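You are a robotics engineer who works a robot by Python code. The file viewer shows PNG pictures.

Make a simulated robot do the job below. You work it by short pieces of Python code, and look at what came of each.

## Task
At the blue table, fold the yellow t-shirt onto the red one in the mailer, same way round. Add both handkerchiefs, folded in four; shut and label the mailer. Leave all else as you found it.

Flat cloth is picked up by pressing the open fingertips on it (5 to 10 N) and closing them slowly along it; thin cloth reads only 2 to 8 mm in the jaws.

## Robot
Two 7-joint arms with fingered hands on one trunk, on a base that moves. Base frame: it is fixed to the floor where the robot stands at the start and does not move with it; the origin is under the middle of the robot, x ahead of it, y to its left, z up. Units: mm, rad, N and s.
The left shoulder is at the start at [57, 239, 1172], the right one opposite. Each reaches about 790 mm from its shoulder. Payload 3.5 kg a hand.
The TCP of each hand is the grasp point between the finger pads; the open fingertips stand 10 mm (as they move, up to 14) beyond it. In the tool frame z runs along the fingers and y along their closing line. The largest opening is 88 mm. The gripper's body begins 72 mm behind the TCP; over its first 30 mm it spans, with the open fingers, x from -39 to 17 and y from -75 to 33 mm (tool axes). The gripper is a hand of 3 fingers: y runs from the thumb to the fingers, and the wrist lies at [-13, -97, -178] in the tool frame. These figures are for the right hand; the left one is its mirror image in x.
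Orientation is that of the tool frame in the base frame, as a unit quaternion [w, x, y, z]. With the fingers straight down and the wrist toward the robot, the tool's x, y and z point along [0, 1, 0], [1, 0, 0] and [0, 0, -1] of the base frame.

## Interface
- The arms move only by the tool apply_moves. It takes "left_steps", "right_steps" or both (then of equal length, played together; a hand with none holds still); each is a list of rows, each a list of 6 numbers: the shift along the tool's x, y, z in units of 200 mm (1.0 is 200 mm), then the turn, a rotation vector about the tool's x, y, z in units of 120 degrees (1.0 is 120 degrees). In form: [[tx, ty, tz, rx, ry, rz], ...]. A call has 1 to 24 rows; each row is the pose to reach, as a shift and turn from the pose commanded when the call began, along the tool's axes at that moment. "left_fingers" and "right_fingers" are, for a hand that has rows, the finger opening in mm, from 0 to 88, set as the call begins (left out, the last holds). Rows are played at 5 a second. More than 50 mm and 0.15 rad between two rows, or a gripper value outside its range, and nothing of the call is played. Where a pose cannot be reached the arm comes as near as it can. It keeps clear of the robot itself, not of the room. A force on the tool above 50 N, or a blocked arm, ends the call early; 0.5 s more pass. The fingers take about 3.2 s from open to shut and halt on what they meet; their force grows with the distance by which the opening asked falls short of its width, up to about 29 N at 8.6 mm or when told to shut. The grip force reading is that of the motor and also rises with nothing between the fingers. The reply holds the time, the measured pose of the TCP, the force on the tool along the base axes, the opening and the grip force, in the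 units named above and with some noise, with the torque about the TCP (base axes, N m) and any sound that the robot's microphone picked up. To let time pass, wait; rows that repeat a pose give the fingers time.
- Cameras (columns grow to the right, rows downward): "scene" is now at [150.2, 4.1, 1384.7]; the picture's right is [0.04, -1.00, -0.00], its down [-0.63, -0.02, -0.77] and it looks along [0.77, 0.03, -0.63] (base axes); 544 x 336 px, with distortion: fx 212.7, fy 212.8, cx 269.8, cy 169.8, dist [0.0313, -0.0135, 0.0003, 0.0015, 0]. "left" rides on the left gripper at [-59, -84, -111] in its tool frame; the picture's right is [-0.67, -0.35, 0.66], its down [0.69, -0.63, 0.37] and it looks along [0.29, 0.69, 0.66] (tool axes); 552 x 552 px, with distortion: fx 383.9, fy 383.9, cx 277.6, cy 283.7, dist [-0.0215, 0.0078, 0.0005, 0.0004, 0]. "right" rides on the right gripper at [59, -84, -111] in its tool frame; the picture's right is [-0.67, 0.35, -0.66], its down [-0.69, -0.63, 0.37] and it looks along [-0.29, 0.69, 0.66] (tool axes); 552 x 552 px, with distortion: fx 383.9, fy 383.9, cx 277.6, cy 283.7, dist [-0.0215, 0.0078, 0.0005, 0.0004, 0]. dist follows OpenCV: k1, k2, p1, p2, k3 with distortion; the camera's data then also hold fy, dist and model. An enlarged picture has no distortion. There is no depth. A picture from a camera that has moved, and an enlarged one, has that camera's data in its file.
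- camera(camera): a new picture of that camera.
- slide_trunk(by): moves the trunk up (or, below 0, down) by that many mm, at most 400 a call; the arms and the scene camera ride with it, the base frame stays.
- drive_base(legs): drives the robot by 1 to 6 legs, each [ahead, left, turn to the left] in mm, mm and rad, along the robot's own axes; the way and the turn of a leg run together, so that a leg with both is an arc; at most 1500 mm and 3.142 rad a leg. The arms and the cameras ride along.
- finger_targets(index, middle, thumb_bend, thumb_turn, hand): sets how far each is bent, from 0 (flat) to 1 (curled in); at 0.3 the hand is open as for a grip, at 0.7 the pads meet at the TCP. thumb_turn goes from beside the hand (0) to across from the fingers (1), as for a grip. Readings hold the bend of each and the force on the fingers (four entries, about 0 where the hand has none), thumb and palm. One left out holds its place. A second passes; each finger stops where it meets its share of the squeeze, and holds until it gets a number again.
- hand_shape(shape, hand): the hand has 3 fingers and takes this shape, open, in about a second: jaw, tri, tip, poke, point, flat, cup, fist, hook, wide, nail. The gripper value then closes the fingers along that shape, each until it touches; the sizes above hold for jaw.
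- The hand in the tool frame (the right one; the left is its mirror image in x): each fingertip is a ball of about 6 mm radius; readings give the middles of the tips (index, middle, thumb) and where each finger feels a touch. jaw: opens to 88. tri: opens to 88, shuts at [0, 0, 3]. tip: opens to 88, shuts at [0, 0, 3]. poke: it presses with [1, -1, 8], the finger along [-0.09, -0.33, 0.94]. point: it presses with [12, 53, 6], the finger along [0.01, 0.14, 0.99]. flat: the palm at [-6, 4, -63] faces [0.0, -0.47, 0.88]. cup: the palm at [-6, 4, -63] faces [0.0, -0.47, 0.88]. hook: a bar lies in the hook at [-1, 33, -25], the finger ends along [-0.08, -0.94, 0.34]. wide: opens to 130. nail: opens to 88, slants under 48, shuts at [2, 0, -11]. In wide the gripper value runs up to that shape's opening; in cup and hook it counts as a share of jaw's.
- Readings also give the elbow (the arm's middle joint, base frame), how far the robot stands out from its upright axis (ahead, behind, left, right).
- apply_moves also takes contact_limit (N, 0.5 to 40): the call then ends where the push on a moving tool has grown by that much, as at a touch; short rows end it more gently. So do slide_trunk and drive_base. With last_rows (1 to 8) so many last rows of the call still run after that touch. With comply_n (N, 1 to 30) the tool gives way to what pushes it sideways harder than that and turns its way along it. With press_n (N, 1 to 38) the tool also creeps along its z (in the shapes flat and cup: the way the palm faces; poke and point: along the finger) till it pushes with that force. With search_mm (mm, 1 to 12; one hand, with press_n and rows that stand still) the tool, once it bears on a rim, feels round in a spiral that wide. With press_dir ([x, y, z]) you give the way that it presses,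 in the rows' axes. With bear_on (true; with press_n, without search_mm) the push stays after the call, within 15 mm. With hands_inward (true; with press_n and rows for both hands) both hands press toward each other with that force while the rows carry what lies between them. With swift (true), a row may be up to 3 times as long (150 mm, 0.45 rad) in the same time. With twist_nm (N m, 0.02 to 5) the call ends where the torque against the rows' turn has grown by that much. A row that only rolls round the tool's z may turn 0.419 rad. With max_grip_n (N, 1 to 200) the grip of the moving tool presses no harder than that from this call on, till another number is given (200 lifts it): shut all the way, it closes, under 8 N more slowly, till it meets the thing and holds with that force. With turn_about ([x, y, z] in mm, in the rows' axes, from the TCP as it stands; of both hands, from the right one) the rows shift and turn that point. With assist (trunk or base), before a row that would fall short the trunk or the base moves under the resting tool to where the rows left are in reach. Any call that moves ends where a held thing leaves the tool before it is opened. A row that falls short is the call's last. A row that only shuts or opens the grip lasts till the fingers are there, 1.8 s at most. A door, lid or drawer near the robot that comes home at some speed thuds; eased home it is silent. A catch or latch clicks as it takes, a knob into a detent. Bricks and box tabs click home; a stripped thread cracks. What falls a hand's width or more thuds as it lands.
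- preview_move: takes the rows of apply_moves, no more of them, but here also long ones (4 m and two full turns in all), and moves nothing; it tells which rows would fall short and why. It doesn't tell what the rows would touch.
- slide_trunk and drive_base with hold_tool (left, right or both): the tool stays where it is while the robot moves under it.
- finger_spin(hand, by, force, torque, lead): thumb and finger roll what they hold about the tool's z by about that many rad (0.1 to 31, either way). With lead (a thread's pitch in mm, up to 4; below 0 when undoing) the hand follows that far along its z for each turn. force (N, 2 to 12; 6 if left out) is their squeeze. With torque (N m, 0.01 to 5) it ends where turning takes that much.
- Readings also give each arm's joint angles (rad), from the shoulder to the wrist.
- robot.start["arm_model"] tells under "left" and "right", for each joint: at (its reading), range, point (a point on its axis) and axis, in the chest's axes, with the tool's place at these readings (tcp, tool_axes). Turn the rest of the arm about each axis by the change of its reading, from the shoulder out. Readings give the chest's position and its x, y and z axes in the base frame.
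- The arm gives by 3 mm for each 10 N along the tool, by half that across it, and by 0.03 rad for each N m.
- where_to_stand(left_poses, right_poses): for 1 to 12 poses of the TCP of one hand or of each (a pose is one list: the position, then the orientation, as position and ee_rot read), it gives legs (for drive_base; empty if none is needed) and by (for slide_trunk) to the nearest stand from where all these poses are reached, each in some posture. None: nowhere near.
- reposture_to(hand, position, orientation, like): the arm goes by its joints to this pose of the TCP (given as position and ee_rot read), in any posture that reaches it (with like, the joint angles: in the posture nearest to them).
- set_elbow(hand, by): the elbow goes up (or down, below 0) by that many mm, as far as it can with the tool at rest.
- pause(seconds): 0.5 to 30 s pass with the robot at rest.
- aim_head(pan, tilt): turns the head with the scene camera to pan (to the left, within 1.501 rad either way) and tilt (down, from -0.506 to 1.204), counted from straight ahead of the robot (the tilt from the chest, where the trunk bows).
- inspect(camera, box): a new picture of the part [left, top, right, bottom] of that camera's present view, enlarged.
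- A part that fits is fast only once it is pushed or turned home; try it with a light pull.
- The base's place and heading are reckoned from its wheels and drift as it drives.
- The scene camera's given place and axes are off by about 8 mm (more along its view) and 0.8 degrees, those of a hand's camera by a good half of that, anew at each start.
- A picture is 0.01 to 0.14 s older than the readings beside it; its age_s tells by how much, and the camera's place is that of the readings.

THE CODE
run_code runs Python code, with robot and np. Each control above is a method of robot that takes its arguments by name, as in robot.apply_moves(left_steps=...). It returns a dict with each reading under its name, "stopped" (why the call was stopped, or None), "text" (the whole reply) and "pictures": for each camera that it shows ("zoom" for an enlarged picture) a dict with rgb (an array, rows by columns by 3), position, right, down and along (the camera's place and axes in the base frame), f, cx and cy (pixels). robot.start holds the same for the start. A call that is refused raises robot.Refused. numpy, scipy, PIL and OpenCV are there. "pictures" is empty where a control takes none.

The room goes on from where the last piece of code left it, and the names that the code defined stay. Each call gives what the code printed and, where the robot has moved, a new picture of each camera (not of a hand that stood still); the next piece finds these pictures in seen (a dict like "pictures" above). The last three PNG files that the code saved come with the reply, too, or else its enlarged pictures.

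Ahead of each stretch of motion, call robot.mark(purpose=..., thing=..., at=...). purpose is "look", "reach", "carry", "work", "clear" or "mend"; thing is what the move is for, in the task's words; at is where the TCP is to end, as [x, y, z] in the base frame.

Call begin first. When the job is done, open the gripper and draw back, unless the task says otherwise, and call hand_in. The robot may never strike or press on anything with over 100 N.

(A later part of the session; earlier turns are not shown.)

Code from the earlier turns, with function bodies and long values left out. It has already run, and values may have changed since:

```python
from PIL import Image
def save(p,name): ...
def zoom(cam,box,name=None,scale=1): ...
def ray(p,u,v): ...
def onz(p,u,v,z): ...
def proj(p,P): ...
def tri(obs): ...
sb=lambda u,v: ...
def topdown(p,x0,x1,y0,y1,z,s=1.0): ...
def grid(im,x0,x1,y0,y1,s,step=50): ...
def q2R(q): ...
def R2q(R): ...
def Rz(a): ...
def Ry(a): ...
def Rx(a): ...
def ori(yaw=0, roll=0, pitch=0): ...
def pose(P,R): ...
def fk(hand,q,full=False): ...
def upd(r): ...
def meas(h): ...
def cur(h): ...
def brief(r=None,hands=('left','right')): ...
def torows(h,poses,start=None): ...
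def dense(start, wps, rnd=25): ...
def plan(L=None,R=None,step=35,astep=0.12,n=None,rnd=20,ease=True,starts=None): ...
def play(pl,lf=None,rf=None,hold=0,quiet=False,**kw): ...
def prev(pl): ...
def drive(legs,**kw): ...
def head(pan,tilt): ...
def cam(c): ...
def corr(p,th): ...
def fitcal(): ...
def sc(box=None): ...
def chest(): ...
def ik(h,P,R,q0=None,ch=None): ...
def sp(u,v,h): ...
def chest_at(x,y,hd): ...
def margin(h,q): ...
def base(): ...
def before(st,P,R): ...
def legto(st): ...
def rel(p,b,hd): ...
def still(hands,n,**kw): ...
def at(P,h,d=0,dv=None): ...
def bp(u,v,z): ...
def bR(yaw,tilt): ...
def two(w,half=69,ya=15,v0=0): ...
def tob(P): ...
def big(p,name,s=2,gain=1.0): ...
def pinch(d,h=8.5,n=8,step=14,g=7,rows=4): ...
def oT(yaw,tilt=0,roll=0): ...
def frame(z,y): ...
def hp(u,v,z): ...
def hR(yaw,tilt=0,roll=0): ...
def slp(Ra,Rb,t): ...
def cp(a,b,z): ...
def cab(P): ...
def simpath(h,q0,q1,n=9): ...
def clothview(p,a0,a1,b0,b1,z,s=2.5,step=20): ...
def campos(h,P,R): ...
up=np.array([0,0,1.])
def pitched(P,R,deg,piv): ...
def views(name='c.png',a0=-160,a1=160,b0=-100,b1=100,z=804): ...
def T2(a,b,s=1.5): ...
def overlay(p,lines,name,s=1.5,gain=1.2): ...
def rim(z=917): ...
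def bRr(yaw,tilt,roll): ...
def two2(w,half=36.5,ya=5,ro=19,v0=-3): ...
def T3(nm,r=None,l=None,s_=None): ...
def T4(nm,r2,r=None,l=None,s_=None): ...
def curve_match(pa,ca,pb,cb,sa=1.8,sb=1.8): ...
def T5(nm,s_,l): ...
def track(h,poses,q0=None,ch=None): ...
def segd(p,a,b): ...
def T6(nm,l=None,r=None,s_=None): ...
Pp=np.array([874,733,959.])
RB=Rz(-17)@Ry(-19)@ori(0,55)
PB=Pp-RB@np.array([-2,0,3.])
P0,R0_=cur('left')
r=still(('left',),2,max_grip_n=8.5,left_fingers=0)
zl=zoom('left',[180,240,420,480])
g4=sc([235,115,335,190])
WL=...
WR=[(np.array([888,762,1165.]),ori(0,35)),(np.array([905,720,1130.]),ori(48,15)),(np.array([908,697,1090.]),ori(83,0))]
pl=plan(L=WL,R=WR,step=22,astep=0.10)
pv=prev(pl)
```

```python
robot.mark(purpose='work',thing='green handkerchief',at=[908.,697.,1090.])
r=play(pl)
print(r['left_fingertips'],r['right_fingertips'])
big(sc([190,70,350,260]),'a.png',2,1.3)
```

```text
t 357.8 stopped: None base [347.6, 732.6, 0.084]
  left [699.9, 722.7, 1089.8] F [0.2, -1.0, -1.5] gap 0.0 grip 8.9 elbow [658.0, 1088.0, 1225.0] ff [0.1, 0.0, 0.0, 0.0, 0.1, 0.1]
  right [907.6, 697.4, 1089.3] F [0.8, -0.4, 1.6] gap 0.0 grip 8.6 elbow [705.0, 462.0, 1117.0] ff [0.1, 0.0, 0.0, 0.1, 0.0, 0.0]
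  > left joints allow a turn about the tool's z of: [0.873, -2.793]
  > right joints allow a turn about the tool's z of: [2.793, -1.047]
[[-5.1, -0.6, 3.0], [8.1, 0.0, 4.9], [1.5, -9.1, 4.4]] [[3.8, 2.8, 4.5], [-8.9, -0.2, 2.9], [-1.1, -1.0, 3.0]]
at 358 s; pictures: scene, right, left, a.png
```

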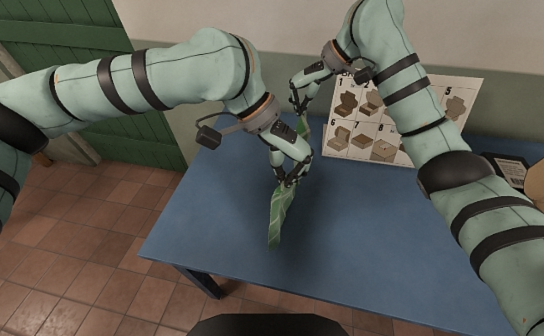

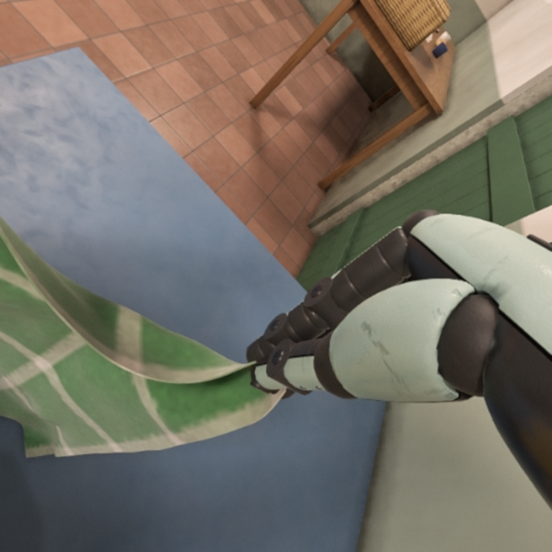

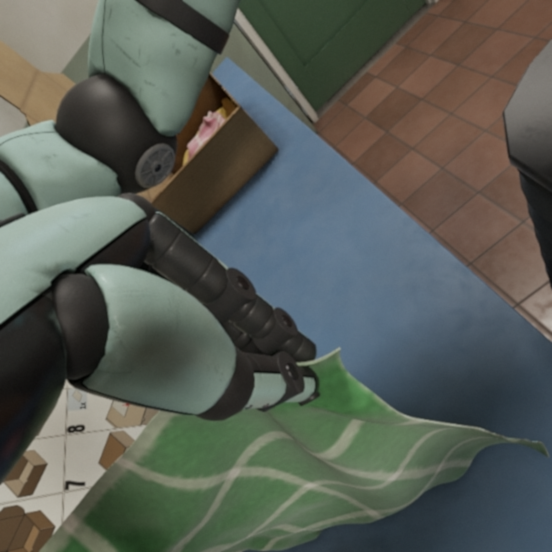

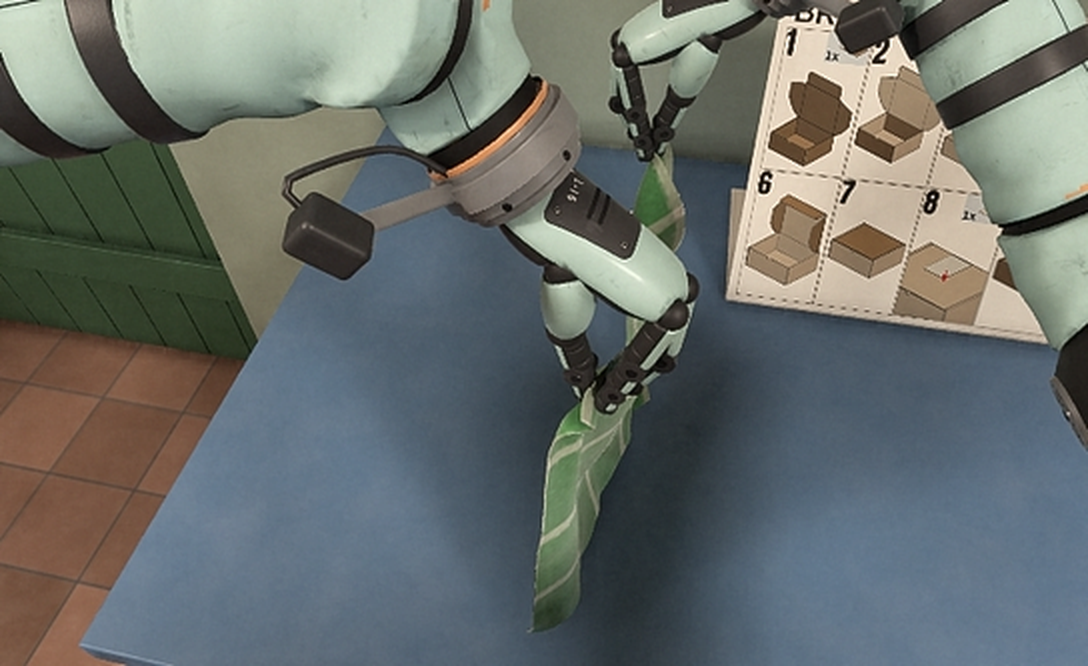

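```python
zr=zoom('right',[0,200,300,500]); zl=zoom('left',[0,300,300,552]); zl2=zoom('left',[280,300,552,552])
big(zr,'a.png',1.5,1.1); Image.fromarray(np.hstack([zl['rgb'],zl2['rgb']])).save('b.png')
```

```text
at 359 s; pictures: a.png, b.png
```

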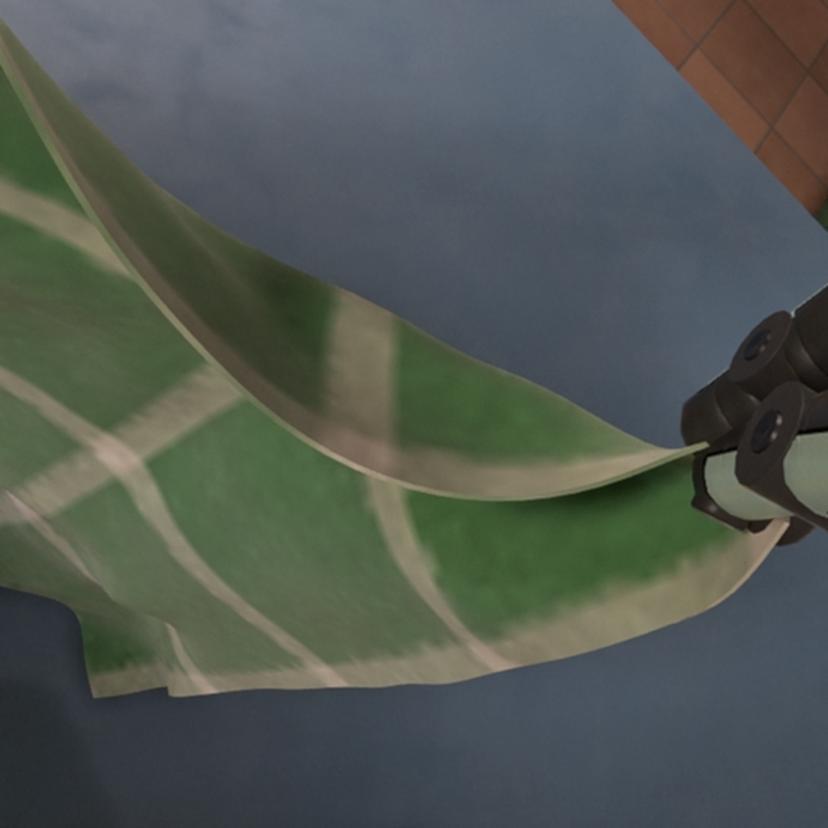

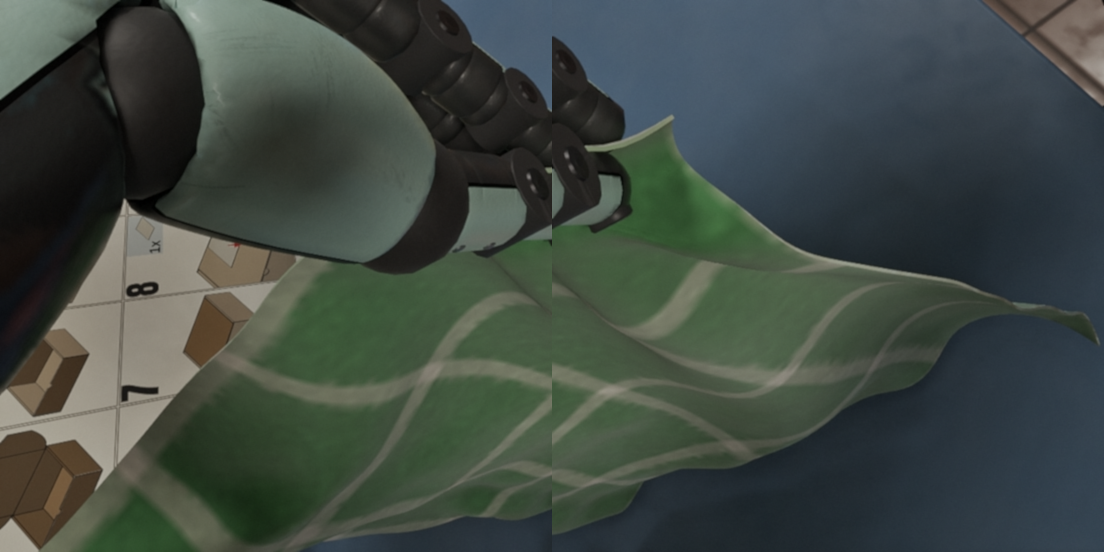

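```python
o1=tri([(zr,232/1.5,385/1.5),(zl,222,352)]); o2=tri([(zr,385/1.5,478/1.5),(zl,115,465)])
print(o1,o2)
PAp=meas('right')[0]+meas('right')[1]@np.array([0,0,3.]); PBp=meas('left')[0]+meas('left')[1]@np.array([0,-4,4.])
ch=[PAp,o2[0],o1[0],PBp]; print([np.linalg.norm(ch[i+1]-ch[i]) for i in range(3)],np.linalg.norm(PAp-PBp))
print('D',tri([(zr,92/1.5,697/1.5)]+[(sc(),0,0)]) if False else '')
```

```text
(array([ 844.92,  668.82, 1062.39]), [9.3, 9.3]) (array([ 874.73,  674.23, 1071.57]), [2.8, 2.8])
[np.float64(42.814109187294584), np.float64(31.658170235319183), np.float64(157.74337800406357)] 209.59196356688375
D
at 359 s; pictures: none, as the robot has not moved
```

```python
HA=-7.0; C0=np.array([803,710,0.]); eu=Rz(HA)@np.array([1,0,0.]); ev=Rz(HA)@np.array([0,1,0.])
def opp(w,half=110.5,tl=0,tr=0):
    return dict(L=[(cp(-half,b,z),oT(HA-90,tl,0)) for b,z in w],R=[(cp(half,b,z),oT(HA+90,tr,0)) for b,z in w])
pl=plan(step=16,rnd=20,**opp([(-5,1075),(10,1052),(55,1028),(120,980),(160,935)]))
pv=prev(pl)
nx=plan(step=16,starts={h:pl[h][-1] for h in pl},**opp([(120,915),(30,830),(15,818)]))
pv2=prev({h:pl[h]+nx[h] for h in pl})
if 'every row' in pv['text']:
    robot.mark(purpose='work',thing='green handkerchief',at=[float(x) for x in cp(110,160,935)])
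    r=play(pl)
    print(r['left_fingertips'],r['right_fingertips'])
    big(sc([170,110,330,270]),'a.png',2,1.3)
```

```text
preview: every row is in reach
left fingertips at the last pose, as now bent (base frame): [[708.0, 883.0, 932.0], [721.0, 882.0, 930.0], [716.0, 892.0, 931.0]]
right fingertips at the last pose, as now bent (base frame): [[928.0, 859.0, 931.0], [941.0, 855.0, 932.0], [933.0, 855.0, 932.0]]
preview: every row is in reach
left fingertips at the last pose, as now bent (base frame): [[691.0, 740.0, 815.0], [704.0, 738.0, 813.0], [699.0, 748.0, 814.0]]
right fingertips at the last pose, as now bent (base frame): [[911.0, 715.0, 814.0], [923.0, 711.0, 815.0], [915.0, 711.0, 815.0]]
t 363.2 stopped: None base [347.6, 732.6, 0.084]
  left [712.8, 882.0, 934.9] F [0.5, -0.5, -0.1] gap 0.0 grip 8.9 elbow [558.0, 1202.0, 1139.0] ff [0.1, 0.0, 0.1, 0.1, 0.0, 0.0]
  right [931.5, 855.1, 934.7] F [0.7, 0.4, 1.2] gap 0.0 grip 9.4 elbow [688.0, 598.9, 1115.0] ff [0.0, 0.0, 0.0, 0.1, 0.0, 0.0]
  > left joints allow a turn about the tool's z of: [4.014, -2.094]
  > right joints allow a turn about the tool's z of: [1.92, 0.0]
[[-5.1, -0.6, 3.0], [8.1, 0.0, 4.9], [1.5, -9.1, 4.4]] [[3.8, 2.8, 4.5], [-8.9, -0.2, 2.9], [-1.1, -1.0, 3.0]]
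at 363 s; pictures: scene, right, left, a.png
```

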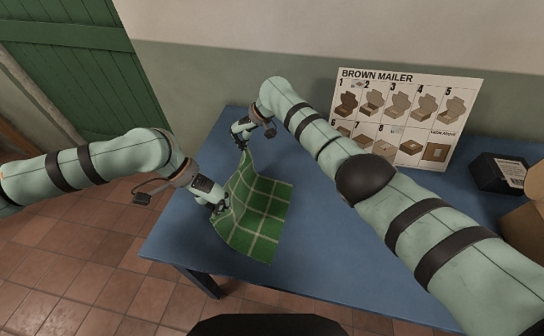

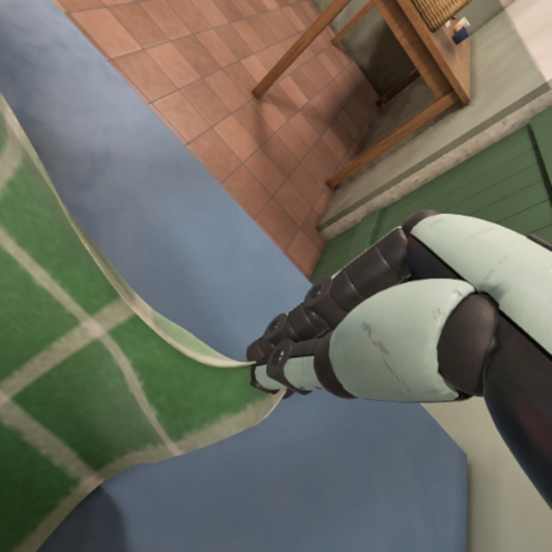

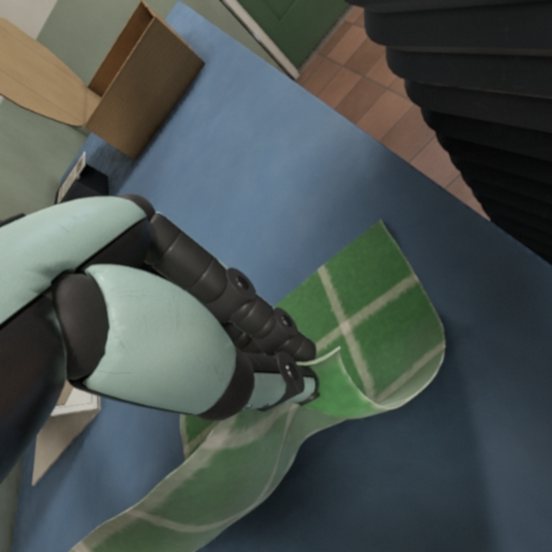

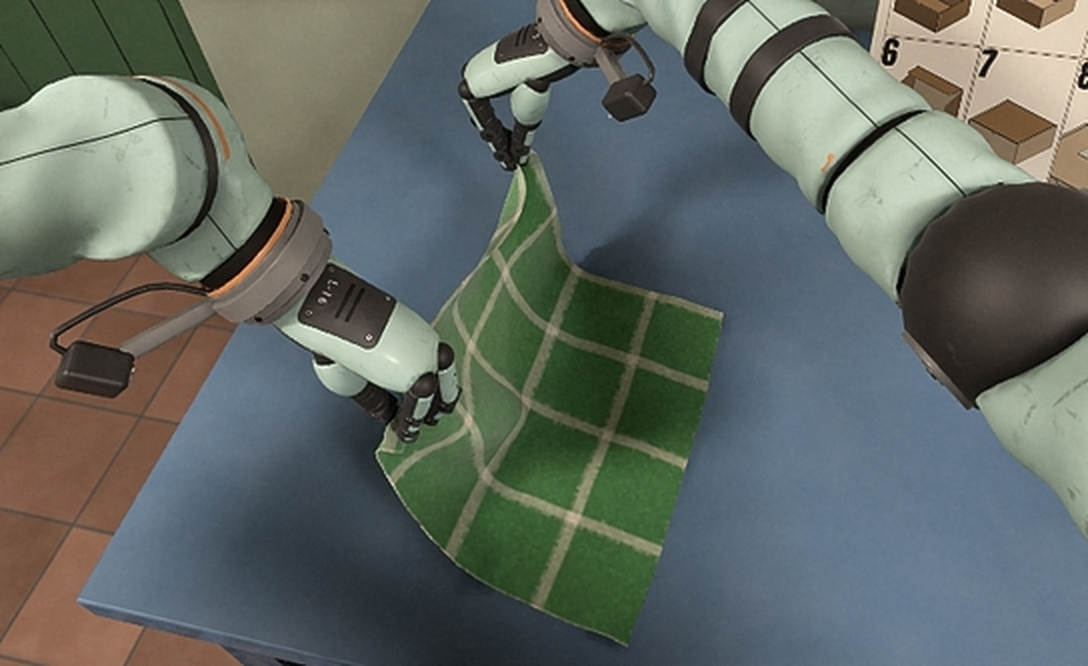

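```python
g5=sc([170,110,330,270])
for nm,(u,v) in dict(D=(722,313),C=(627,645),midfar=(577,272),midnear=(452,558),q1far=(652,293),q1near=(537,604)).items():
    P=onz(g5,u/2,v/2,803); print(nm,np.round(P,1),cab(P))
P=onz(seen['left'],382,221,803); print('C left cam',P,cab(P))
big(zoom('left',[250,300,410,460]),'b.png',1.2,1.2); big(zoom('right',[190,290,350,450]),'c.png',1.2,1.2)
Image.fromarray(clothview(g5,-170,170,-40,220,803,2.2)).save('a.png')
```

```text
D [897. 689. 803.] (95.8, -9.4)
C [634.8 747.1 803. ] (-171.4, 16.4)
midfar [930.  811.7 803. ] (113.7, 116.4)
midnear [681.1 868.4 803. ] (-140.3, 142.3)
q1far [912.9 747.2 803. ] (104.5, 50.3)
q1near [655.6 807.3 803. ] (-158.2, 78.6)
C left cam [636.35 755.75 803.  ] (-171.0, 25.1)
at 363 s; pictures: b.png, c.png, a.png
```

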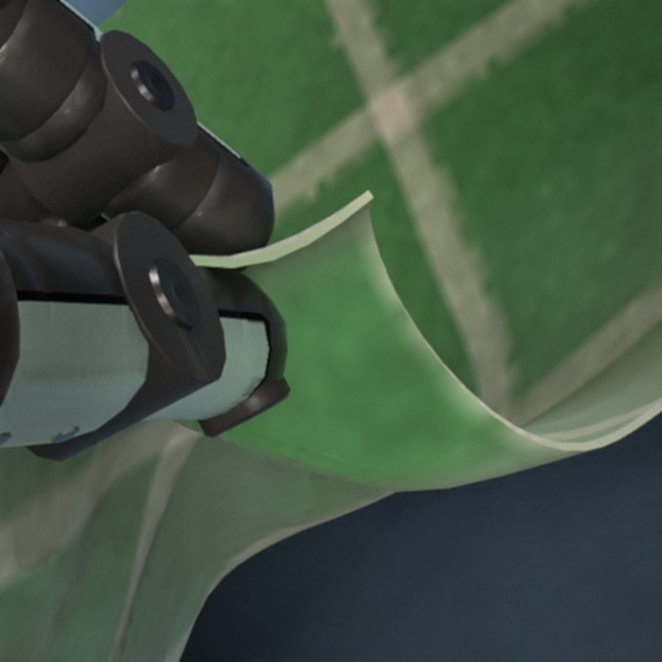

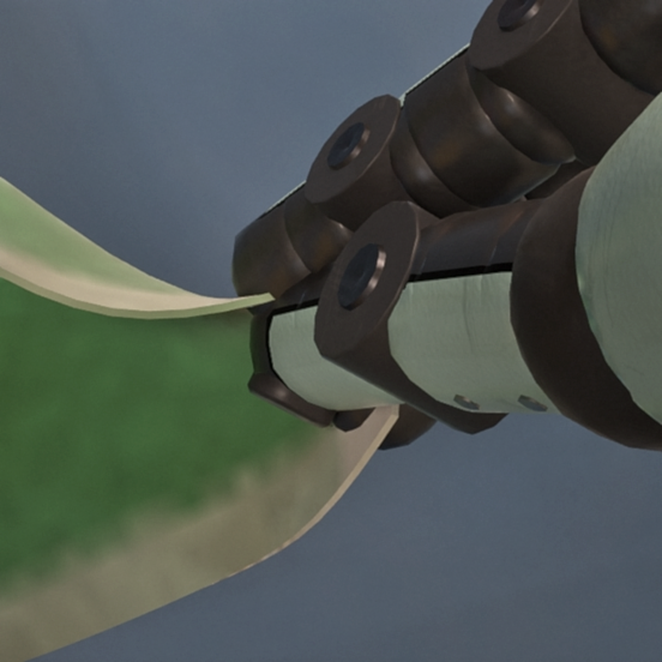

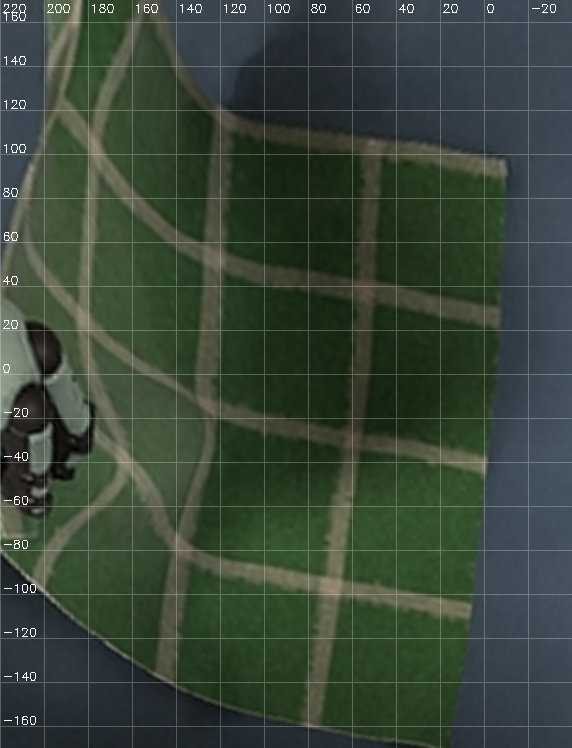

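```python
C0=cp(-37.5,8.5,0); HA=-12.8; eu=Rz(HA)@np.array([1,0,0.]); ev=Rz(HA)@np.array([0,1,0.])
print(C0,cab(meas('left')[0]),cab(meas('right')[0]))
def opp2(w,half=111):
    return dict(L=[(cp(a-half,b,z),oT(HA-90,0,0)) for a,b,z in w],R=[(cp(a+half,b,z),oT(HA+90,0,0)) for a,b,z in w])
pl=plan(step=15,rnd=20,**opp2([(6,118,922),(1,58,866),(1,16,824)]))
pv=prev(pl)
if 'every row' in pv['text']:
    robot.mark(purpose='work',thing='green handkerchief',at=[float(x) for x in cp(112,14,819)])
    r=play(pl)
    g5=sc([190,130,340,270]); big(g5,'a.png',2,1.4)
    Image.fromarray(np.hstack([clothview(q,-170,170,-50,180,804,2.0) for q in (cam('left'),g5,cam('right'))])).save('b.png')
```

```text
[766.82 723.01   0.  ] (-87.9, 143.1) (131.3, 165.3)
preview: every row is in reach
left fingertips at the last pose, as now bent (base frame): [[659.0, 765.0, 820.0], [671.0, 762.0, 818.0], [667.0, 772.0, 819.0]]
right fingertips at the last pose, as now bent (base frame): [[876.0, 718.0, 820.0], [888.0, 712.0, 821.0], [880.0, 713.0, 821.0]]
t 367.3 stopped: None base [347.6, 732.6, 0.084]
  left [663.6, 763.5, 823.4] F [-0.2, -0.2, 0.8] gap 0.0 grip 8.9 elbow [585.0, 1118.0, 1046.0] ff [0.1, 0.0, 0.0, 0.0, 0.1, 0.1]
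  right [879.6, 714.1, 823.7] F [-0.1, 0.2, 2.1] gap 0.0 grip 9.3 elbow [629.0, 457.0, 995.0] ff [0.1, 0.1, 0.1, 0.1, 0.0, 0.1]
  > left joints allow a turn about the tool's z of: [3.84, -2.269]
  > right joints allow a turn about the tool's z of: [1.92, -0.873]
at 367 s; pictures: scene, right, left, a.png, b.png
```

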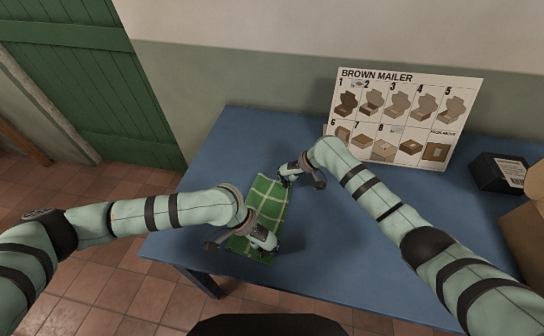

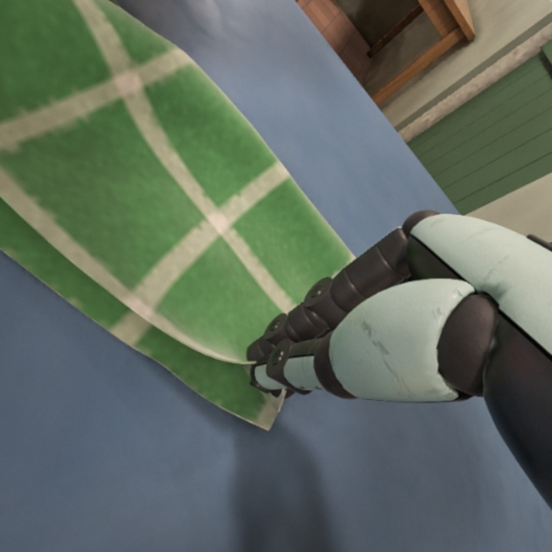

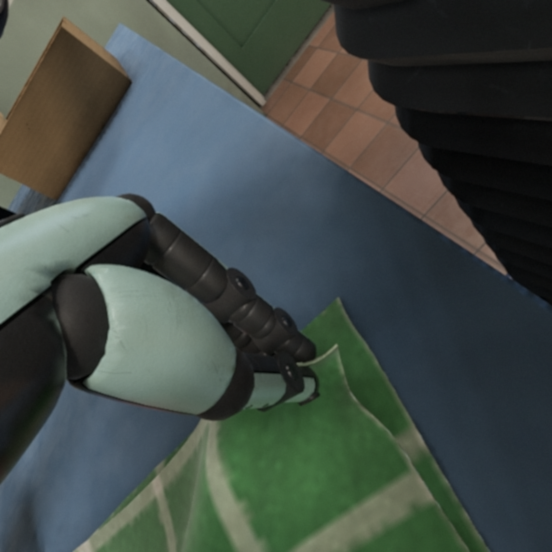

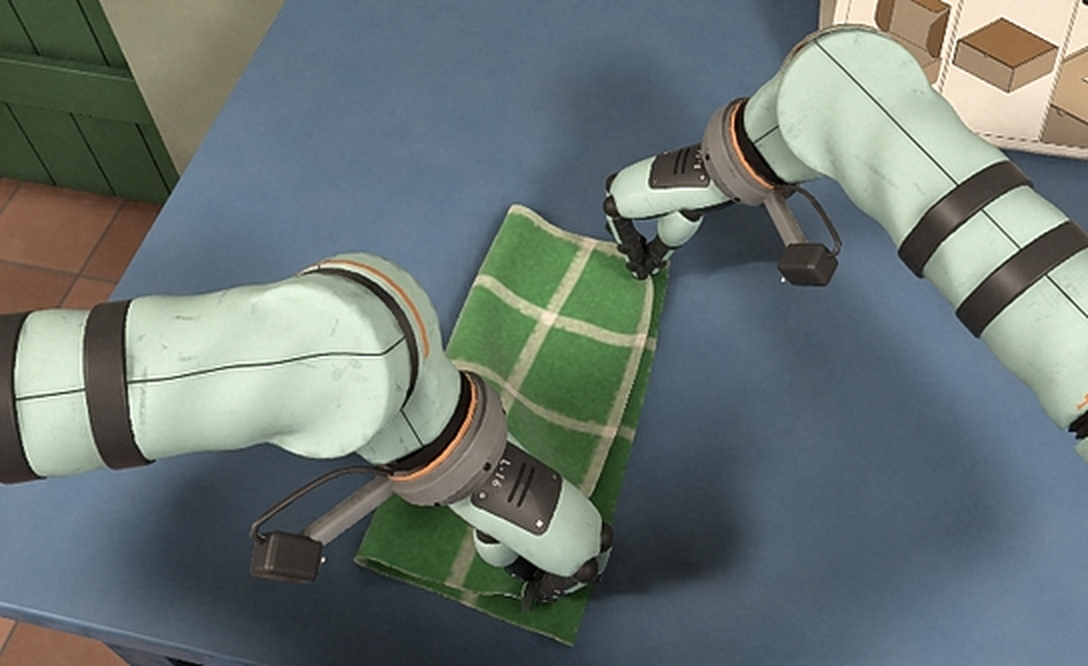

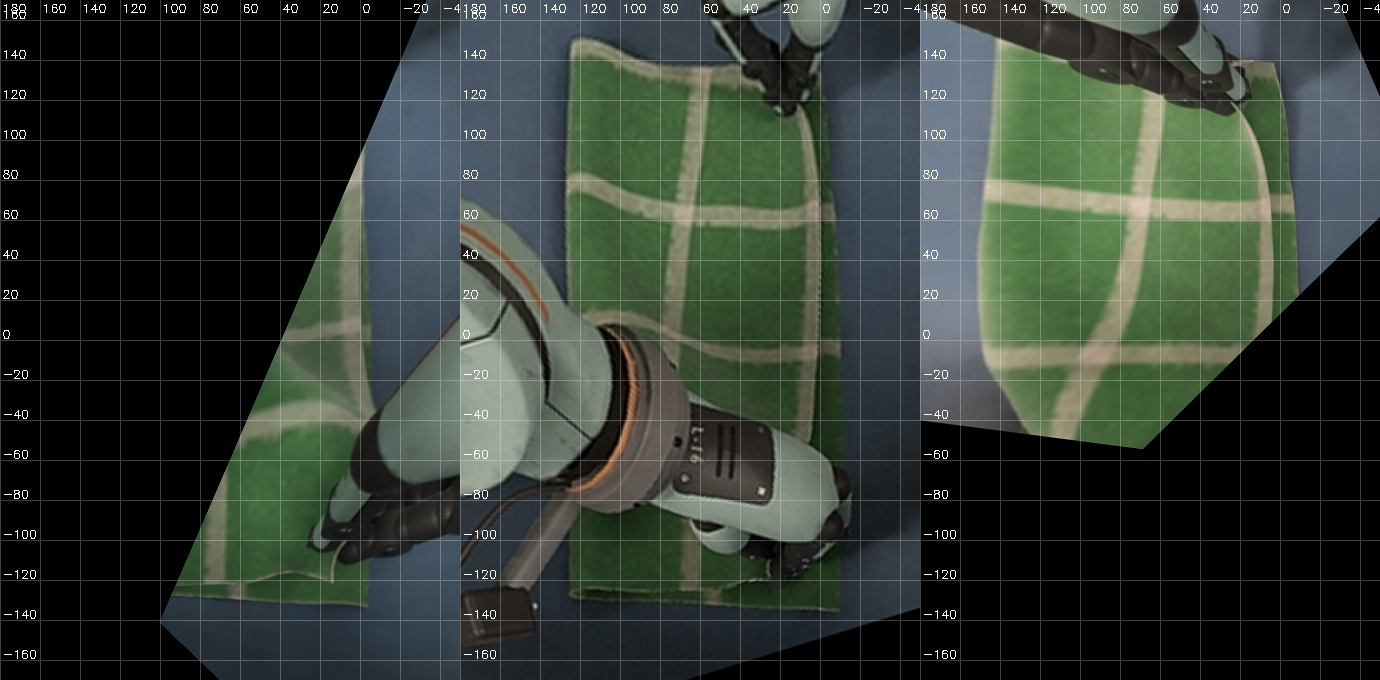

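```python
pl=plan(n=3,L=[(cp(-115,8,818),oT(HA-90))],R=[(cp(112,11,818),oT(HA+90))])
robot.mark(purpose='work',thing='green handkerchief',at=[float(x) for x in cp(112,11,818)])
r=play(pl,quiet=True)
robot.mark(purpose='clear',thing='green handkerchief',at=[float(x) for x in cp(60,-20,880)])
pl=plan(step=12,rnd=8,L=[(cp(-117,-10,819),oT(HA-90)),(cp(-117,-14,850),oT(HA-88)),(cp(-90,60,890),ori(HA-55))],R=[(cp(114,-8,819),oT(HA+90)),(cp(114,-12,850),oT(HA+88)),(cp(60,-30,890),ori(HA+50))])
pl={h:[cur(h)]*2+o for h,o in pl.items()}
pv=prev(pl)
if 'every row' in pv['text']:
    r=play(pl,lf=20,rf=20,max_grip_n=20)
    g5=sc([190,130,340,270]); big(g5,'a.png',2,1.4)
    Image.fromarray(np.hstack([clothview(q,-170,170,-50,180,804,2.0) for q in (cam('left'),g5,cam('right'))])).save('b.png')
```

```text
preview: every row is in reach
left fingertips at the last pose, as now bent (base frame): [[688.0, 800.0, 887.0], [700.0, 805.0, 885.0], [691.0, 811.0, 886.0]]
right fingertips at the last pose, as now bent (base frame): [[818.0, 686.0, 886.0], [824.0, 674.0, 887.0], [818.0, 679.0, 887.0]]
t 372.5 stopped: None base [347.6, 732.6, 0.084]
  left [692.7, 802.3, 889.8] F [-1.2, -2.9, -0.3] gap 20.9 grip 0.1 elbow [565.0, 1166.0, 1074.0] ff [0.0, 0.0, 0.0, 0.0, 0.0, 0.0]
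  right [818.6, 681.4, 889.8] F [0.1, 1.1, 1.6] gap 21.8 grip 0.0 elbow [573.0, 410.0, 962.0] ff [0.0, 0.0, 0.0, 0.0, 0.0, 0.0]
  > left joints allow a turn about the tool's z of: [4.538, -1.745]
  > right joints allow a turn about the tool's z of: [1.222, -4.712]
at 373 s; pictures: scene, right, left, a.png, b.png
```

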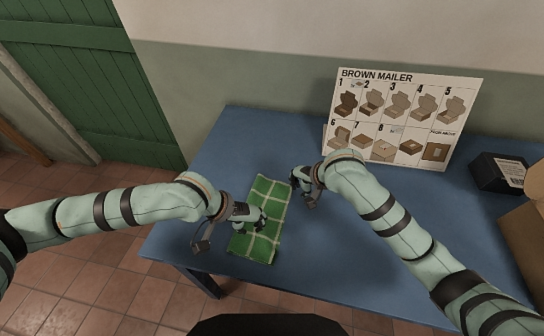

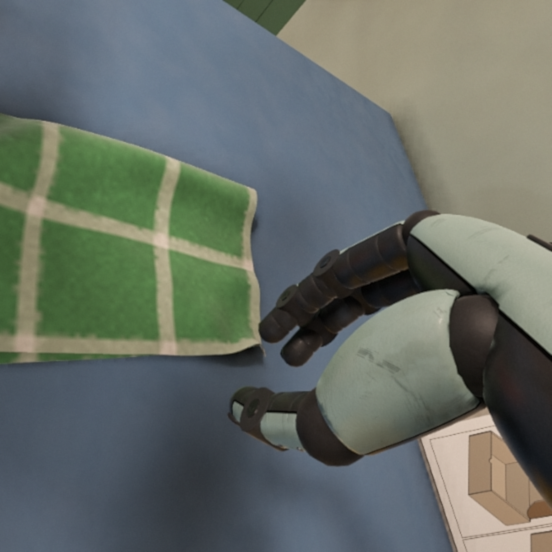

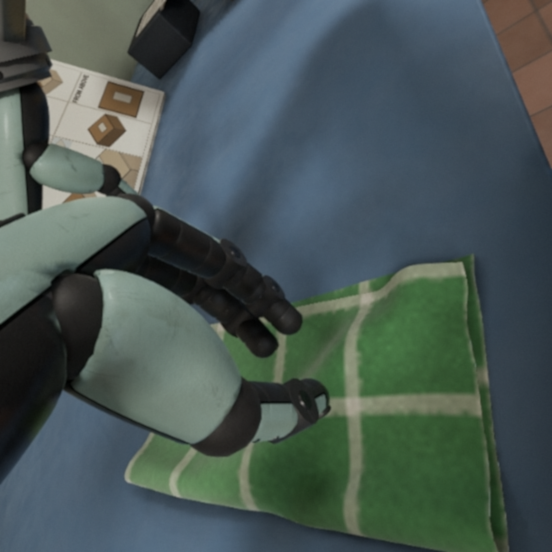

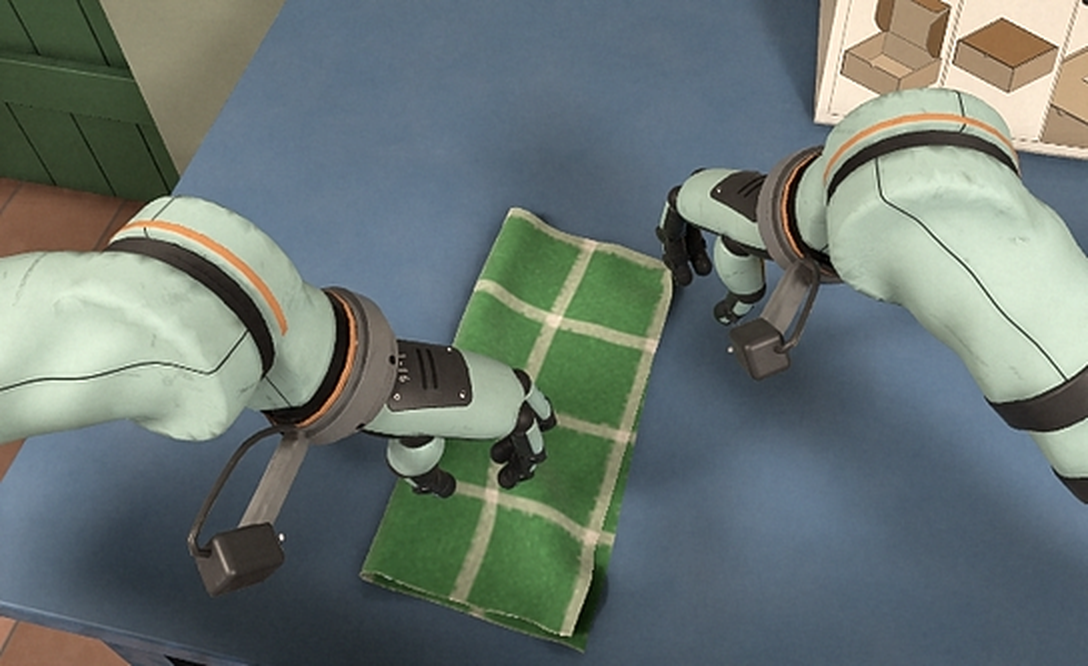

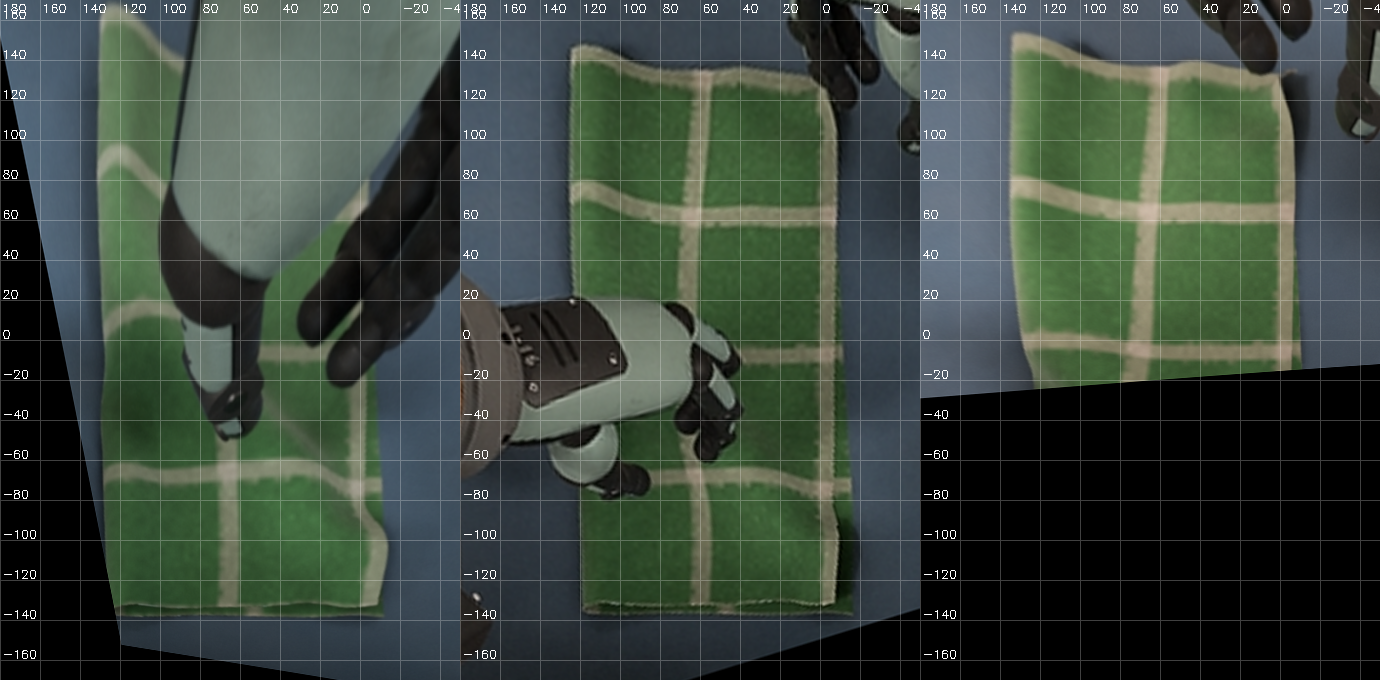

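```python
PL=cp(-2,91,812.5); RL=ori(HA-14,-14,-2.0)
PR=cp(-2,25,812.5); RR=ori(HA+14,14,-1.7)
pl=plan(L=[(PL+up*28+ev*6,RL),(PL,RL)],R=[(PR+up*28-ev*6,RR),(PR,RR)],step=22,rnd=10)
print([round(np.linalg.norm(campos('left',*a)-campos('right',*b))) for a,b in zip(pl['left'],pl['right'])])
pv=prev(pl)
if 'every row' in pv['text']:
    robot.mark(purpose='reach',thing='green handkerchief',at=[float(x) for x in PR])
    r=play(pl,lf=56,rf=56)
    print(r['left_wrist_torque'],r['right_wrist_torque'])
    r=still(('left','right'),3,press_n=8)
    print(r['left_wrist_torque'],r['right_wrist_torque'],r['left_fingertips'],r['right_fingertips'])
    views(a0=-160,a1=160,b0=-40,b1=160)
```

```text
[197, 171, 146, 121, 97, 75, 59, 52, 48]
preview: every row is in reach
left fingertips at the last pose, as now bent (base frame): [[797.0, 800.0, 811.0], [804.0, 813.0, 808.0], [770.0, 820.0, 810.0]]
right fingertips at the last pose, as now bent (base frame): [[786.0, 754.0, 811.0], [787.0, 740.0, 808.0], [753.0, 748.0, 810.0]]
t 374.8 stopped: None base [347.6, 732.6, 0.084]
  left [785.5, 813.4, 812.7] F [-0.5, -0.5, -0.3] gap 53.9 grip 0.0 elbow [536.0, 1131.0, 1006.0] ff [0.0, 0.1, 0.0, 0.0, 0.1, 0.0]
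  right [770.0, 748.5, 812.5] F [0.3, 0.3, 1.6] gap 55.0 grip 0.1 elbow [506.0, 462.0, 918.0] ff [0.1, 0.0, 0.0, 0.0, 0.0, 0.1]
  > left joints allow a turn about the tool's z of: [4.363, -1.571]
  > right joints allow a turn about the tool's z of: [0.524, -1.222]
[-0.13, 0.08, 0.16] [0.1, -0.18, 0.27]
t 375.9 stopped: None base [347.6, 732.6, 0.084]
  left [785.8, 812.3, 811.9] F [0.6, 1.7, 9.3] gap 57.4 grip 0.1 elbow [537.0, 1129.0, 1006.0] ff [0.0, 0.1, 0.1, 0.0, 0.1, 0.1]
  right [769.7, 748.8, 812.1] F [0.7, -0.9, 8.2] gap 55.2 grip 0.0 elbow [506.0, 463.0, 918.0] ff [0.1, 0.1, 0.1, 0.0, 0.0, 0.1]
  > left joints allow a turn about the tool's z of: [4.363, -1.571]
  > right joints allow a turn about the tool's z of: [0.524, -1.222]
[0.02, 0.18, -0.06] [0.03, -0.1, 0.24] [[-4.8, 33.7, 3.3], [9.8, 33.1, 2.8], [1.1, -35.2, 3.4]] [[4.7, 33.5, 3.3], [-9.2, 34.0, 3.0], [0.2, -34.5, 2.8]]
at 376 s; pictures: scene, right, left, c.png
```

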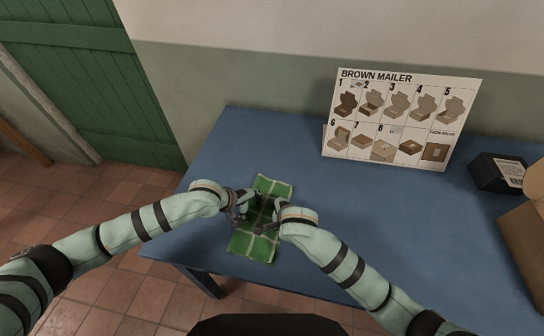

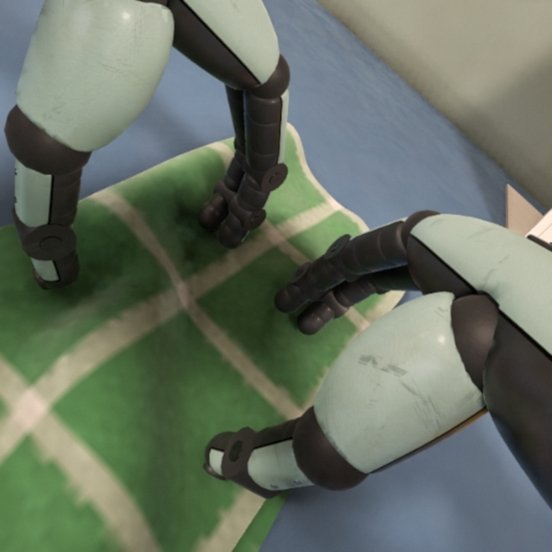

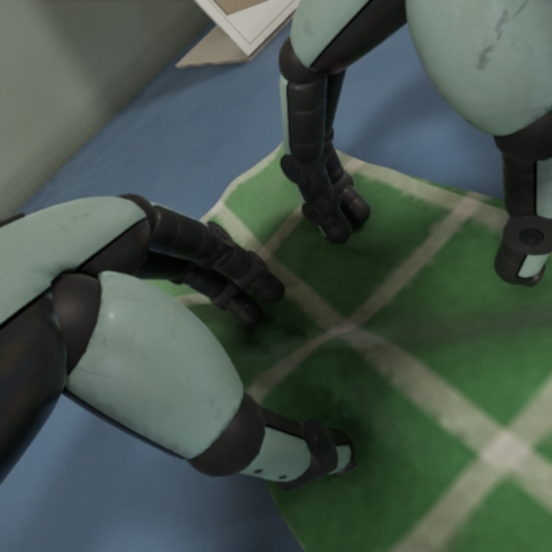

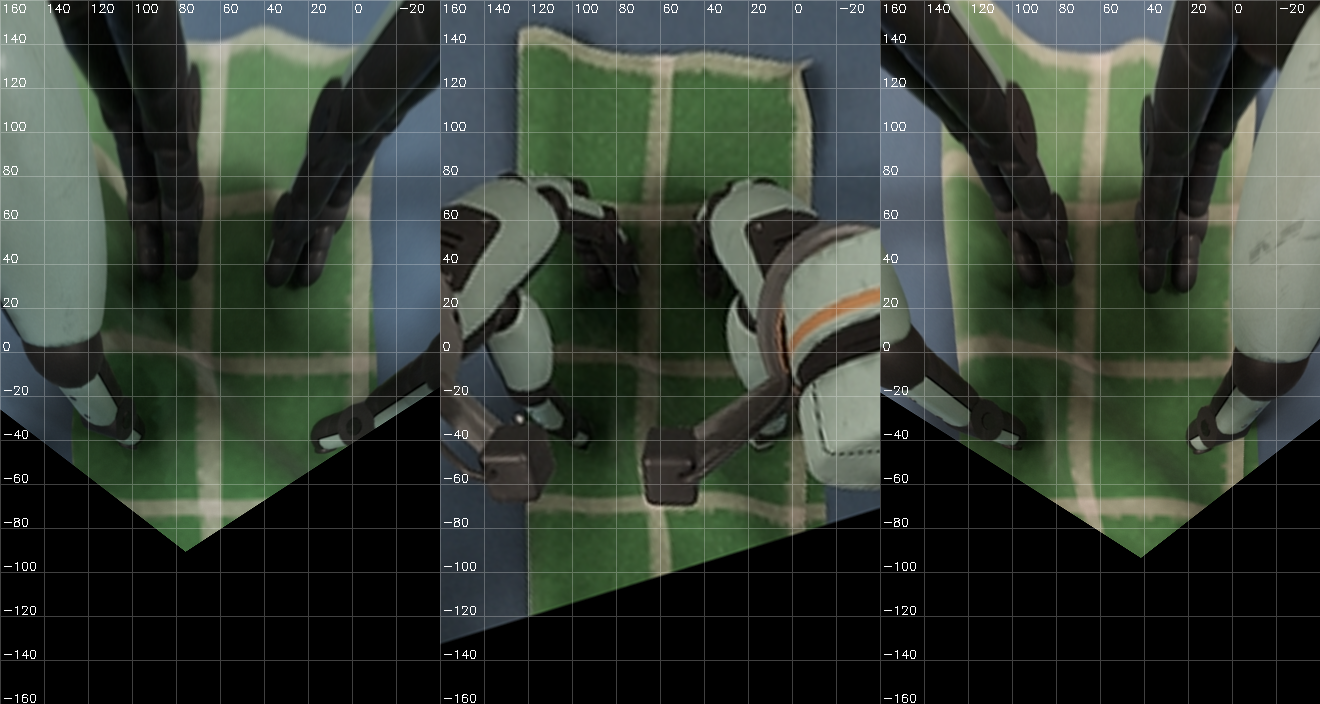

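```python
r=still(('left','right'),1,press_n=8,max_grip_n=20,left_fingers=42,right_fingers=42)
print(r['left_fingertips'],r['right_fingertips'])
if max(r['left_finger_gap'],r['right_finger_gap'])<50:
    r=still(('left','right'),1,press_n=8,left_fingers=24,right_fingers=24)
    print(r['left_fingertips'],r['right_fingertips'])
    if max(r['left_finger_gap'],r['right_finger_gap'])<34:
        r=still(('left','right'),2,press_n=8,max_grip_n=11,left_fingers=0,right_fingers=0)
        print(r['left_fingertips'],r['right_fingertips'])
views(a0=-160,a1=160,b0=-40,b1=160)
```

```text
t 377.8 stopped: stopped in row 1 (right hand): the held thing left the tool; the commanded pose is now the measured one base [347.6, 732.6, 0.084]
  left [785.1, 810.5, 811.4] F [0.0, -1.9, 2.5] gap 19.8 grip 4.0 elbow [535.0, 1129.0, 1004.0] ff [0.0, 0.0, 0.0, 0.0, 0.1, 0.0]
  right [770.7, 750.9, 812.3] F [1.1, 0.0, 5.4] gap 41.6 grip 0.1 elbow [506.0, 463.0, 918.0] ff [0.0, 0.0, 0.0, 0.0, 0.0, 0.0]
  > left joints allow a turn about the tool's z of: [4.363, -1.571]
  > right joints allow a turn about the tool's z of: [0.524, -1.222]
  > stopped in row 1 (right hand): the held thing left the tool; the commanded pose is now the measured one
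[[-5.0, 11.1, 2.9], [8.8, 14.8, 2.6], [-0.1, -14.2, 2.1]] [[5.7, 25.7, 2.6], [-9.2, 29.2, 2.9], [0.1, -27.9, 2.4]]
t 379.2 stopped: None base [347.6, 732.6, 0.084]
  left [785.5, 809.7, 811.4] F [0.2, -1.2, 8.9] gap 24.4 grip 0.0 elbow [536.0, 1128.0, 1004.0] ff [0.0, 0.0, 0.0, 0.0, 0.0, 0.0]
  right [770.5, 750.7, 810.7] F [1.5, 0.8, 5.6] gap 17.4 grip 5.5 elbow [506.0, 463.0, 918.0] ff [0.1, 0.0, 0.0, 0.0, 0.0, 0.1]
  > left joints allow a turn about the tool's z of: [4.363, -1.571]
  > right joints allow a turn about the tool's z of: [0.524, -1.222]
[[-4.9, 18.3, 2.9], [9.0, 18.6, 3.2], [-0.7, -17.9, 2.2]] [[5.1, 9.5, 1.0], [-8.9, 11.5, 0.3], [0.8, -4.6, -0.9]]
t 381.5 stopped: None base [347.6, 732.6, 0.084]
  left [784.0, 807.6, 811.9] F [-1.9, -5.0, 10.4] gap 0.0 grip 11.1 elbow [536.0, 1127.0, 1003.0] ff [0.0, 0.0, 0.0, 0.0, 0.0, 0.0]
  right [769.6, 751.4, 811.1] F [2.4, 3.4, 8.5] gap 10.6 grip 11.4 elbow [506.0, 464.0, 918.0] ff [0.1, 0.0, 0.0, 0.1, 0.0, 0.1]
  > left joints allow a turn about the tool's z of: [4.363, -1.571]
  > right joints allow a turn about the tool's z of: [0.524, -1.222]
[[-1.3, 4.4, 3.2], [9.9, 7.7, 1.6], [2.2, -7.7, 4.2]] [[3.8, 6.8, 1.9], [-7.8, 9.3, 1.9], [0.7, -5.5, -0.5]]
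at 381 s; pictures: scene, right, left, c.png
```

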